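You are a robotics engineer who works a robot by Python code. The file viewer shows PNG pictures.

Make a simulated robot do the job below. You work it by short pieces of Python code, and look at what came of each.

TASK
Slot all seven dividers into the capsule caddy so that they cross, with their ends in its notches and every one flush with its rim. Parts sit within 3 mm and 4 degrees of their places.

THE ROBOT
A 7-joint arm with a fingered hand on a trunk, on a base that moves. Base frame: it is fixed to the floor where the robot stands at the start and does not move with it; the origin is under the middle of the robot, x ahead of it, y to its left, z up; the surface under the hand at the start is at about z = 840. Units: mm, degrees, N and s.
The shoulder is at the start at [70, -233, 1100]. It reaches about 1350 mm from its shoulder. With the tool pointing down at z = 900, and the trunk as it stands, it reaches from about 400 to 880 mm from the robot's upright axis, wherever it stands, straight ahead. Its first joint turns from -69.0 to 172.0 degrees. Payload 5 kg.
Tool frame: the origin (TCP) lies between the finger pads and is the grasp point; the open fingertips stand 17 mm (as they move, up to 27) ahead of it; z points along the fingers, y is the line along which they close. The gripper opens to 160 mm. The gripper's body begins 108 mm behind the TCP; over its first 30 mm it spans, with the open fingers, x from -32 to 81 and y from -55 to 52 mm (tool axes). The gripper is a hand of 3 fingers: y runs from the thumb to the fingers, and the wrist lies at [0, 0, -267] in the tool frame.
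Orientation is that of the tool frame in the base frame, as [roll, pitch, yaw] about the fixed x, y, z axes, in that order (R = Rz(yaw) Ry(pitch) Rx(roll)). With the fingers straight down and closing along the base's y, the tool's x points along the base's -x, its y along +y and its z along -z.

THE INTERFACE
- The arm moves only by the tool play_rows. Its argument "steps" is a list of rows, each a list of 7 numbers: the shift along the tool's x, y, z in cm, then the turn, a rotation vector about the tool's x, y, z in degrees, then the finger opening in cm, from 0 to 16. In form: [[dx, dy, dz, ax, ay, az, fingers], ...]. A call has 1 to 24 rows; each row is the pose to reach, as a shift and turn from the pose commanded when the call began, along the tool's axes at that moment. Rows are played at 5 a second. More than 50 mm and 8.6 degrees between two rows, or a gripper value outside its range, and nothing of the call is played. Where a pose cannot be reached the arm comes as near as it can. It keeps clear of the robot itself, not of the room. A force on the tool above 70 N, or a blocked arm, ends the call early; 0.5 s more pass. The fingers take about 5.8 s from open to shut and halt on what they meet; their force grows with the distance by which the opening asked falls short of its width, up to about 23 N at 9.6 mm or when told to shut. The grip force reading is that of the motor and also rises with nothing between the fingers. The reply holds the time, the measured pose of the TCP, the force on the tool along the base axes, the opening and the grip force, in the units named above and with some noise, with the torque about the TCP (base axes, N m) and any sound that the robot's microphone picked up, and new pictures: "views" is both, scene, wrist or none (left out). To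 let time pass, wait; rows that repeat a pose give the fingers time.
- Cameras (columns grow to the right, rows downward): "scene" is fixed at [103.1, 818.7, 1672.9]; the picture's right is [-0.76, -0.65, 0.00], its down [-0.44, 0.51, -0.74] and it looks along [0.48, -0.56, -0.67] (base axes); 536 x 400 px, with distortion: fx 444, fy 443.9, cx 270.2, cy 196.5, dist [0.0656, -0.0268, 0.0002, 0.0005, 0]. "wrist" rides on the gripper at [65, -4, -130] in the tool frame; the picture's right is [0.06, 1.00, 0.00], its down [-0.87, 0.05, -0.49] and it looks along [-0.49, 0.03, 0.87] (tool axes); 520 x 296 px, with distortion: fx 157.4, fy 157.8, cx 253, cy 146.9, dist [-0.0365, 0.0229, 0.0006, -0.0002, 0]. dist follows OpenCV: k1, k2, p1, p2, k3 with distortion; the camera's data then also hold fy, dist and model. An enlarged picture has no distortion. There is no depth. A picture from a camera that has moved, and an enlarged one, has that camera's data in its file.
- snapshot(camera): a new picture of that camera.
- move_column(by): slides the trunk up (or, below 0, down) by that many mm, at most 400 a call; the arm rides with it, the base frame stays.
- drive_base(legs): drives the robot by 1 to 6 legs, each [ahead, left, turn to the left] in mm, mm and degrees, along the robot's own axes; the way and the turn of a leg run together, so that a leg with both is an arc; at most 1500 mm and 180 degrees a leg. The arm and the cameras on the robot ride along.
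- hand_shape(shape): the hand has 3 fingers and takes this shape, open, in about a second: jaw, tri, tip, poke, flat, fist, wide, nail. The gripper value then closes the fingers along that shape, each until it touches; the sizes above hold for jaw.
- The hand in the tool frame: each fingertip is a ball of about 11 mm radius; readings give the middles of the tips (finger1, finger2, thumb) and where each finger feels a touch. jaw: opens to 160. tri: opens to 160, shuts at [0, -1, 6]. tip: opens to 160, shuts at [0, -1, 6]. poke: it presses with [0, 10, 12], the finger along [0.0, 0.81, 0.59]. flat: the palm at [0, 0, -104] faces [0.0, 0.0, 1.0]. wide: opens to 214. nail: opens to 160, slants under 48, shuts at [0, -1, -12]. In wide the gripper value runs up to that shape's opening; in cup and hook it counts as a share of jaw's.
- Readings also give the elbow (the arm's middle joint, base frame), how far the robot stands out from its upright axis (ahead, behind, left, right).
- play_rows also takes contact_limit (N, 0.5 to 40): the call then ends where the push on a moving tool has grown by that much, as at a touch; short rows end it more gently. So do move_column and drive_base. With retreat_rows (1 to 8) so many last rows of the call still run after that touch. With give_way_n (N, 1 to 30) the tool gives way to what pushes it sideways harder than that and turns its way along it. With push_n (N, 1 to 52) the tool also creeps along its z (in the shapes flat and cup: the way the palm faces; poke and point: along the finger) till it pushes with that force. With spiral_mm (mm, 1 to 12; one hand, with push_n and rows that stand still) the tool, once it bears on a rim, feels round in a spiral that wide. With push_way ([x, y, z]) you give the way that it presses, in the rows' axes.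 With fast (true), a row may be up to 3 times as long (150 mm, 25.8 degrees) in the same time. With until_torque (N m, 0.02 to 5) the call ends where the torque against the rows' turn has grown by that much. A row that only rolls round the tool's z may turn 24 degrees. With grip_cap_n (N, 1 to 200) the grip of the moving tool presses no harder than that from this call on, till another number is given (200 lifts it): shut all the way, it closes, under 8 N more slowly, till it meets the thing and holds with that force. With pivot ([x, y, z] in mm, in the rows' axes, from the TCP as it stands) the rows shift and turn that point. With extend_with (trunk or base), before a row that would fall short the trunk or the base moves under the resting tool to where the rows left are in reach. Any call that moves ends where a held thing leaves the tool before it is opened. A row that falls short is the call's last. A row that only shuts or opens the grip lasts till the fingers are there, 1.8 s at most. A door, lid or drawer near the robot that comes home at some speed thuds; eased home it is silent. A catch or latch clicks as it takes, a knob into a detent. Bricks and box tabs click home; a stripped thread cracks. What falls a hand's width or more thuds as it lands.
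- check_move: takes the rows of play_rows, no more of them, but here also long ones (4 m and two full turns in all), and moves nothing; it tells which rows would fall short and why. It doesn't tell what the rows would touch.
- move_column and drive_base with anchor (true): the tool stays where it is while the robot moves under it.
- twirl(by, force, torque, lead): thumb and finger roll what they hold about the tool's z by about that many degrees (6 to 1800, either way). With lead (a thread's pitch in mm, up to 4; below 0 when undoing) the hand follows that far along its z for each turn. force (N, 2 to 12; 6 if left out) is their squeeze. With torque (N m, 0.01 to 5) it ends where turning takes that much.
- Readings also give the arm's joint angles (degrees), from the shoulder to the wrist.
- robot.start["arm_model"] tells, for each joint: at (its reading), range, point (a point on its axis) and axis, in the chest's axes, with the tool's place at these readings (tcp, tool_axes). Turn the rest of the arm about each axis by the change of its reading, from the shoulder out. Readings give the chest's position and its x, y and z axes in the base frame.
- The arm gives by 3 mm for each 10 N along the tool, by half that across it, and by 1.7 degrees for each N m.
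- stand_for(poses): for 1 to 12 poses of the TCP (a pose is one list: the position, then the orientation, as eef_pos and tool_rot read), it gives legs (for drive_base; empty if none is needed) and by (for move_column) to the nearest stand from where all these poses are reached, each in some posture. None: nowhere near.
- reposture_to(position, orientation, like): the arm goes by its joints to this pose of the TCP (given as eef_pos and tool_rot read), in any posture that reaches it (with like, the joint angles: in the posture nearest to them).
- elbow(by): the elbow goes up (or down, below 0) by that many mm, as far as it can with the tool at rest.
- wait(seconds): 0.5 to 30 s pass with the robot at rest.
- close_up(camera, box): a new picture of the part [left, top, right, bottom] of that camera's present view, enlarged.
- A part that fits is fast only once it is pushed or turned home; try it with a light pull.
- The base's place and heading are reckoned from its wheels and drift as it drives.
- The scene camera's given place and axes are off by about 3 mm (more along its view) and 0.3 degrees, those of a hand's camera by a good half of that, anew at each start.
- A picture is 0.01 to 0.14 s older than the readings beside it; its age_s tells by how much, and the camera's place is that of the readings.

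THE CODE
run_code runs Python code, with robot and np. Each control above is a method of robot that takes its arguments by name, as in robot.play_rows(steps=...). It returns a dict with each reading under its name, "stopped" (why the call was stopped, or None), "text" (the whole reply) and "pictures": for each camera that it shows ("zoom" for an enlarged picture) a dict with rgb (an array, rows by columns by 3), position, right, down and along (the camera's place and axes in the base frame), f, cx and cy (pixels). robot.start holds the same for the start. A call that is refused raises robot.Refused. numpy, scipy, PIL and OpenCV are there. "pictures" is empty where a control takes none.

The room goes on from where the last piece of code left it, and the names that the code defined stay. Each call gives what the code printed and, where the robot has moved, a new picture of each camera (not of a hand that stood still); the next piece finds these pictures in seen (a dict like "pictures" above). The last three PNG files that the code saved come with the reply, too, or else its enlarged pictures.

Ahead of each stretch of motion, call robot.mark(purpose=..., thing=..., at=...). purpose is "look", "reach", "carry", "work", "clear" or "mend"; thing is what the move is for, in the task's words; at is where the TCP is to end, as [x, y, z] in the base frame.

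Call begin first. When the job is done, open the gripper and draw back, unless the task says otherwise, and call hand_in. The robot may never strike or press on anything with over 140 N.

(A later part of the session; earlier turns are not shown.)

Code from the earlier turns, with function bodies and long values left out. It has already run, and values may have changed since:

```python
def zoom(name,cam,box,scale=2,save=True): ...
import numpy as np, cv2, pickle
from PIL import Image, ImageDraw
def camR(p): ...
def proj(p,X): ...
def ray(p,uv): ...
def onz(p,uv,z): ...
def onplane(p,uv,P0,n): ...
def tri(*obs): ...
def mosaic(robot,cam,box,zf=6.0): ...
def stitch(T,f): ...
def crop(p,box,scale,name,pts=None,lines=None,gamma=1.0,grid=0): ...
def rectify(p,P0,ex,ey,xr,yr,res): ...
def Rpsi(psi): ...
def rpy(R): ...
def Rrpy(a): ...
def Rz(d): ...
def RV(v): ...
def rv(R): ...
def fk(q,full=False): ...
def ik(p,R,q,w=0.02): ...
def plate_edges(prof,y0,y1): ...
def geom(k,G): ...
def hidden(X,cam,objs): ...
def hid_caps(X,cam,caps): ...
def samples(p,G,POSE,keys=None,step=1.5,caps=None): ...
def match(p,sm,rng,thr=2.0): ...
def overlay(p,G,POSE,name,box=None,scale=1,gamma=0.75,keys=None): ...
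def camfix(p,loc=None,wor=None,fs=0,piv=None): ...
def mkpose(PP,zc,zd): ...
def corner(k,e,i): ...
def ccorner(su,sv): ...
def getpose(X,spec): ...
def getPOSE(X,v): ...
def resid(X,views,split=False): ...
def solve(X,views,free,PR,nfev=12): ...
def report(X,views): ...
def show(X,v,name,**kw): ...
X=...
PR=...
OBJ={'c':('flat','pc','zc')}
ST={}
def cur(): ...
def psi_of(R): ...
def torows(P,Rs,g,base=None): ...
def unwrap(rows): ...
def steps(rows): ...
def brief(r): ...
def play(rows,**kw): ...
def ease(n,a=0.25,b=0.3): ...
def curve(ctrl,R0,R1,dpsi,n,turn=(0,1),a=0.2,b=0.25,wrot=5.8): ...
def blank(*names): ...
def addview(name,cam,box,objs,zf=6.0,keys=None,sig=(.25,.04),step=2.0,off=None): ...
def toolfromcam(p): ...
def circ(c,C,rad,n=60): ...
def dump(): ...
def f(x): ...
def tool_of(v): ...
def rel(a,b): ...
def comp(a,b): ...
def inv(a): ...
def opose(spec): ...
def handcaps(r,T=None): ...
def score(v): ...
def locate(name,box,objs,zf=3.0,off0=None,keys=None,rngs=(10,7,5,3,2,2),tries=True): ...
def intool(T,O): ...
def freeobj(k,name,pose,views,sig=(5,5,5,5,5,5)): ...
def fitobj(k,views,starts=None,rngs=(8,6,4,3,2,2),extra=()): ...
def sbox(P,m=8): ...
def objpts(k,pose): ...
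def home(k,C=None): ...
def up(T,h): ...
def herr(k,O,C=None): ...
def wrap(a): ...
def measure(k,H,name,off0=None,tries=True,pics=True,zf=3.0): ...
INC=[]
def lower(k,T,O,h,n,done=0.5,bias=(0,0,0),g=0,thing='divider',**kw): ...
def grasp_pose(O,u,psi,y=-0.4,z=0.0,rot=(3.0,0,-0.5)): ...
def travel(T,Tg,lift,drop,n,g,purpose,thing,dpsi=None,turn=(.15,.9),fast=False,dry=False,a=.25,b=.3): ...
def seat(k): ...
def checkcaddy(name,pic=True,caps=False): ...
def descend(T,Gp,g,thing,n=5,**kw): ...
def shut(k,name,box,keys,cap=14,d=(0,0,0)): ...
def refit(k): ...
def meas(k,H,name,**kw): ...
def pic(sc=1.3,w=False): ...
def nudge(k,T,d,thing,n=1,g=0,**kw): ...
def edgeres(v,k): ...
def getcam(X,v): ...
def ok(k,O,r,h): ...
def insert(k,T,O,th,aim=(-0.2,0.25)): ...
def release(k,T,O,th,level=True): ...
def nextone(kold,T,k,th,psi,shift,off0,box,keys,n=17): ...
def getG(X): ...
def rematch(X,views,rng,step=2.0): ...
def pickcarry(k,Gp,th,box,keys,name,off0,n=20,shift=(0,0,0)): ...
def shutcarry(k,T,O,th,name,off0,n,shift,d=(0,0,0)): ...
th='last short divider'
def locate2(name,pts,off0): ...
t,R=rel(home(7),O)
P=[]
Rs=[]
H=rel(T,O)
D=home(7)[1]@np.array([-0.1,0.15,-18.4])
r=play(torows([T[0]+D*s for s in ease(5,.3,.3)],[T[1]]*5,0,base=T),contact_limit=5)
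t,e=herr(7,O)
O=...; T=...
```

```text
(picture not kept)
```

```python
Tg=(np.array([605.,360,1090]),Rpsi(23))
n=18; g=np.r_[[13]*4,[110]*(n-4)]
r=travel(T,Tg,(35,110),0.1,n,g,'clear','capsule caddy',turn=(.2,.9),a=.25,b=.3)
seat(7); s=checkcaddy('kf',pic=False)
wf=locate('wf',[150,40,400,220],OBJ,zf=6.0,off0=[4,5,-.5,0,0,.35])
s['caps']=handcaps(ST['r'],ST['T'])
for k in INC: PR['in%d'%k]=(np.zeros(6),np.array([3,3,3,2,2,2.]))
for rng in (3,2,2): rematch(X,[s,wf],rng); SD=solve(X,[s,wf],['pc',wf['off']]+['in%d'%k for k in INC],PR,5)
report(X,[s,wf]); print('caddy',X['pc'],'at first',[770.49,491.35,-66.89])
for k in INC: print(k,end=''); herr(k,opose(OBJ[k]))
crop(s['p'],(0,0,979,835),1.3,'o1.png',gamma=.85); Image.fromarray(wf['p']['rgb']).save('o2.png'); blank('o3.png')
```

```text
dpsi -0.5 steps [28.69  0.56]
every row is in reach
t 140.0 pos [603.2, 354.5, 1090.3] rot [180.0, -0.3, -157.1] F [-0.2, -1.0, 0.1] M [0.0, -0.01, -0.03] w 108.3 gf 0.0 stop None
   tips [[14.8, 64.8, 6.8], [-15.5, 65.6, 6.1], [0.0, -67.6, 4.2]] q [140.8, 21.3, -120.0, 102.9, -71.7, 43.3, 52.7] {"joints allow a turn about the tool's z of": [120.0, -230.0]}
kf c:1017/0.17 6:331/0.08 2:332/0.11 4:340/0.10 5:257/0.24 3:266/0.30 1:266/0.19 7:281/0.17
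  caddy moved [0.03 0.02 0.01]
6  vs home: along,across,up [ 0.4  -0.05  0.  ] roll,pitch,yaw [ 0.06 -0.    0.  ]
2  vs home: along,across,up [ 0.11 -0.02  0.  ] roll,pitch,yaw [ 0.07 -0.02  0.05]
4  vs home: along,across,up [ 0.25 -0.04  0.  ] roll,pitch,yaw [ 0.06 -0.   -0.01]
5  vs home: along,across,up [-0.42  0.61 -0.  ] roll,pitch,yaw [-0.02 -0.02 -0.04]
3  vs home: along,across,up [-0.37  0.43 -0.  ] roll,pitch,yaw [ 0.01 -0.03  0.08]
1  vs home: along,across,up [-0.2  -0.16 -0.  ] roll,pitch,yaw [-0.14 -0.01  0.2 ]
7  vs home: along,across,up [-0.01  0.07  0.  ] roll,pitch,yaw [0.12 0.04 0.08]
wf c:727/0.29 1:270/0.18 2:305/0.36 3:221/0.63 4:383/0.45 5:272/0.22 6:277/0.25 7:189/0.18
  tool [ 606.58  358.47 1090.09] [-179.86   -0.12 -156.9 ] off [ 2.8   4.34 -1.37 -0.11  0.05  0.25] minus reading [ 3.38  3.97 -0.21]
kf c:955/0.17 6:330/0.10 2:333/0.13 4:335/0.15 5:254/0.21 3:265/0.30 1:265/0.23 7:281/0.20
wf c:745/0.28 1:272/0.18 2:304/0.33 3:221/0.66 4:393/0.33 5:270/0.23 6:282/0.26 7:190/0.16
caddy [770.47 491.36 -66.88] at first [770.49, 491.35, -66.89]
6  vs home: along,across,up [ 0.47  0.01 -0.14] roll,pitch,yaw [0.1  0.03 0.01]
2  vs home: along,across,up [ 0.07 -0.1   0.12] roll,pitch,yaw [ 0.12 -0.02  0.05]
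4  vs home: along,across,up [ 0.31  0.2  -0.38] roll,pitch,yaw [-0.82  0.13  0.06]
5  vs home: along,across,up [-0.29  0.42  0.24] roll,pitch,yaw [ 0.12  0.01 -0.01]
3  vs home: along,across,up [-0.06  0.02  0.48] roll,pitch,yaw [ 0.09 -0.03  0.09]
1  vs home: along,across,up [-0.1  -0.29  0.19] roll,pitch,yaw [-0.07  0.04  0.24]
7  vs home: along,across,up [0.06 0.01 0.08] roll,pitch,yaw [0.1  0.07 0.08]
at 140 s; pictures: scene, wrist, o1.png, o2.png, o3.png
```

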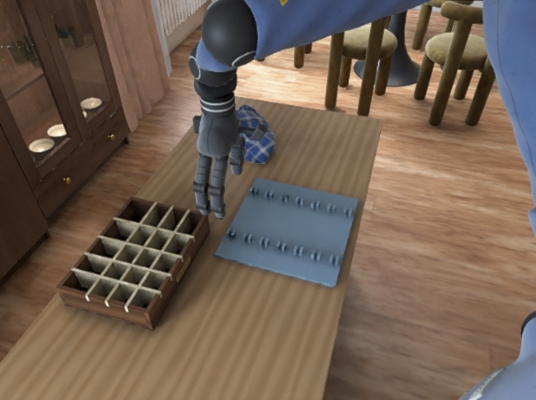

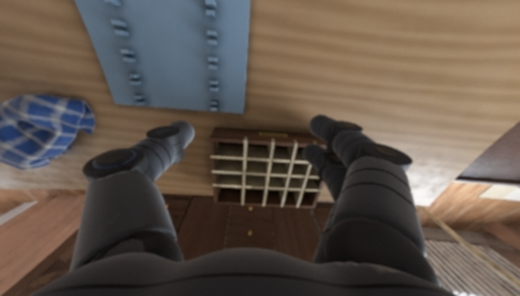

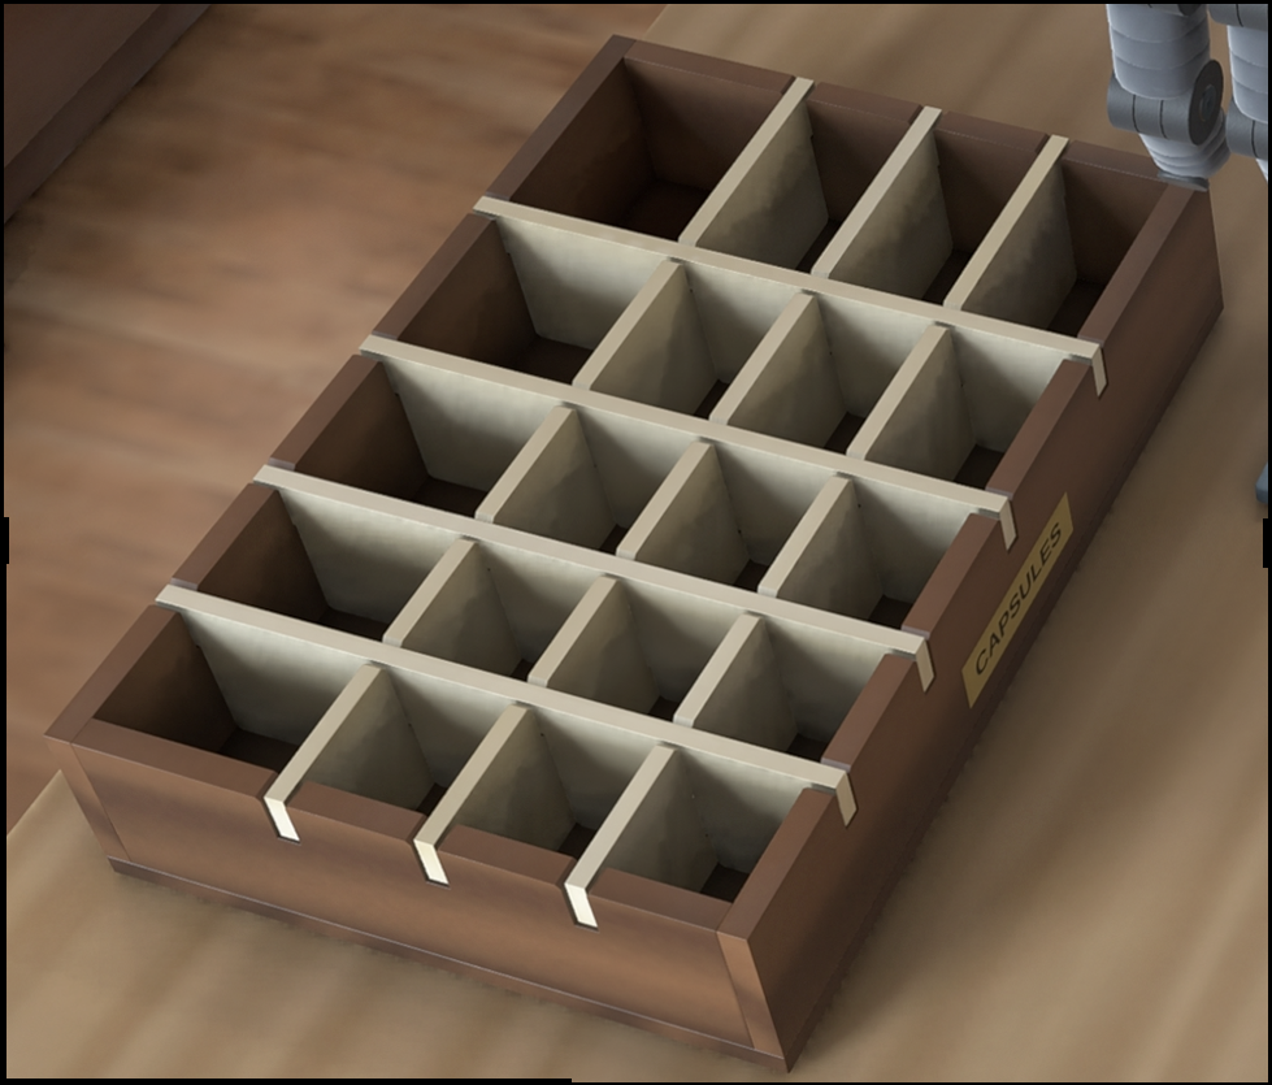

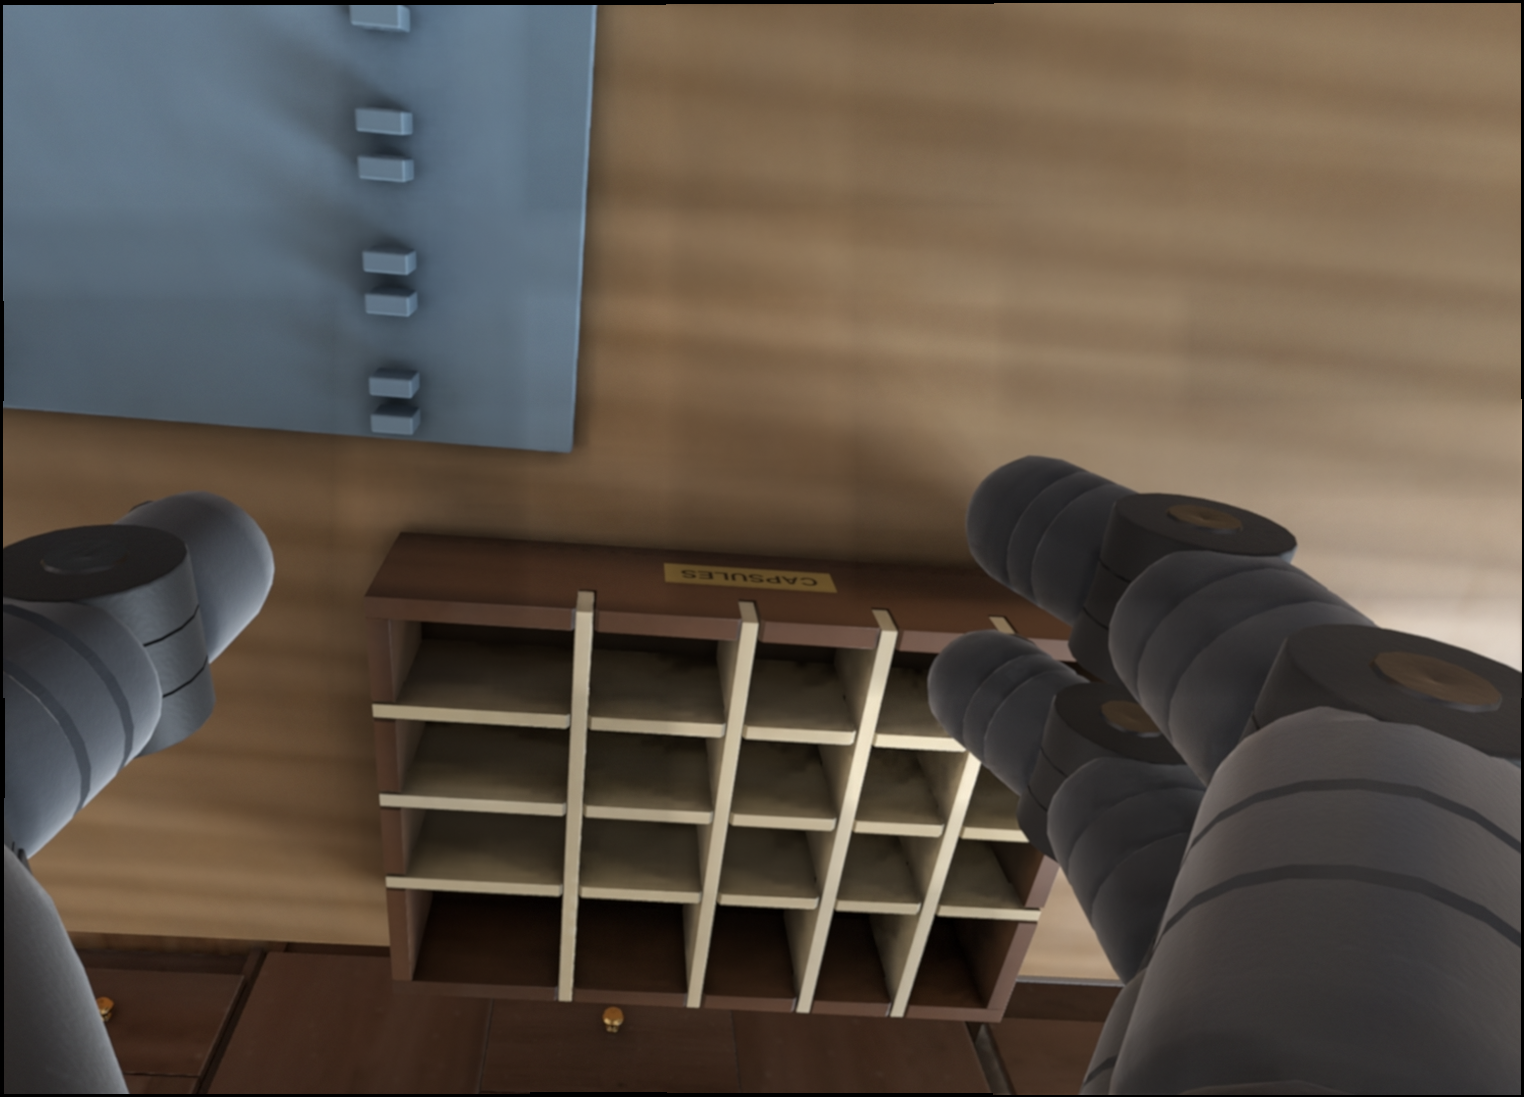

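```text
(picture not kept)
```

Request:
hand_in()

```text
Handed in.
```

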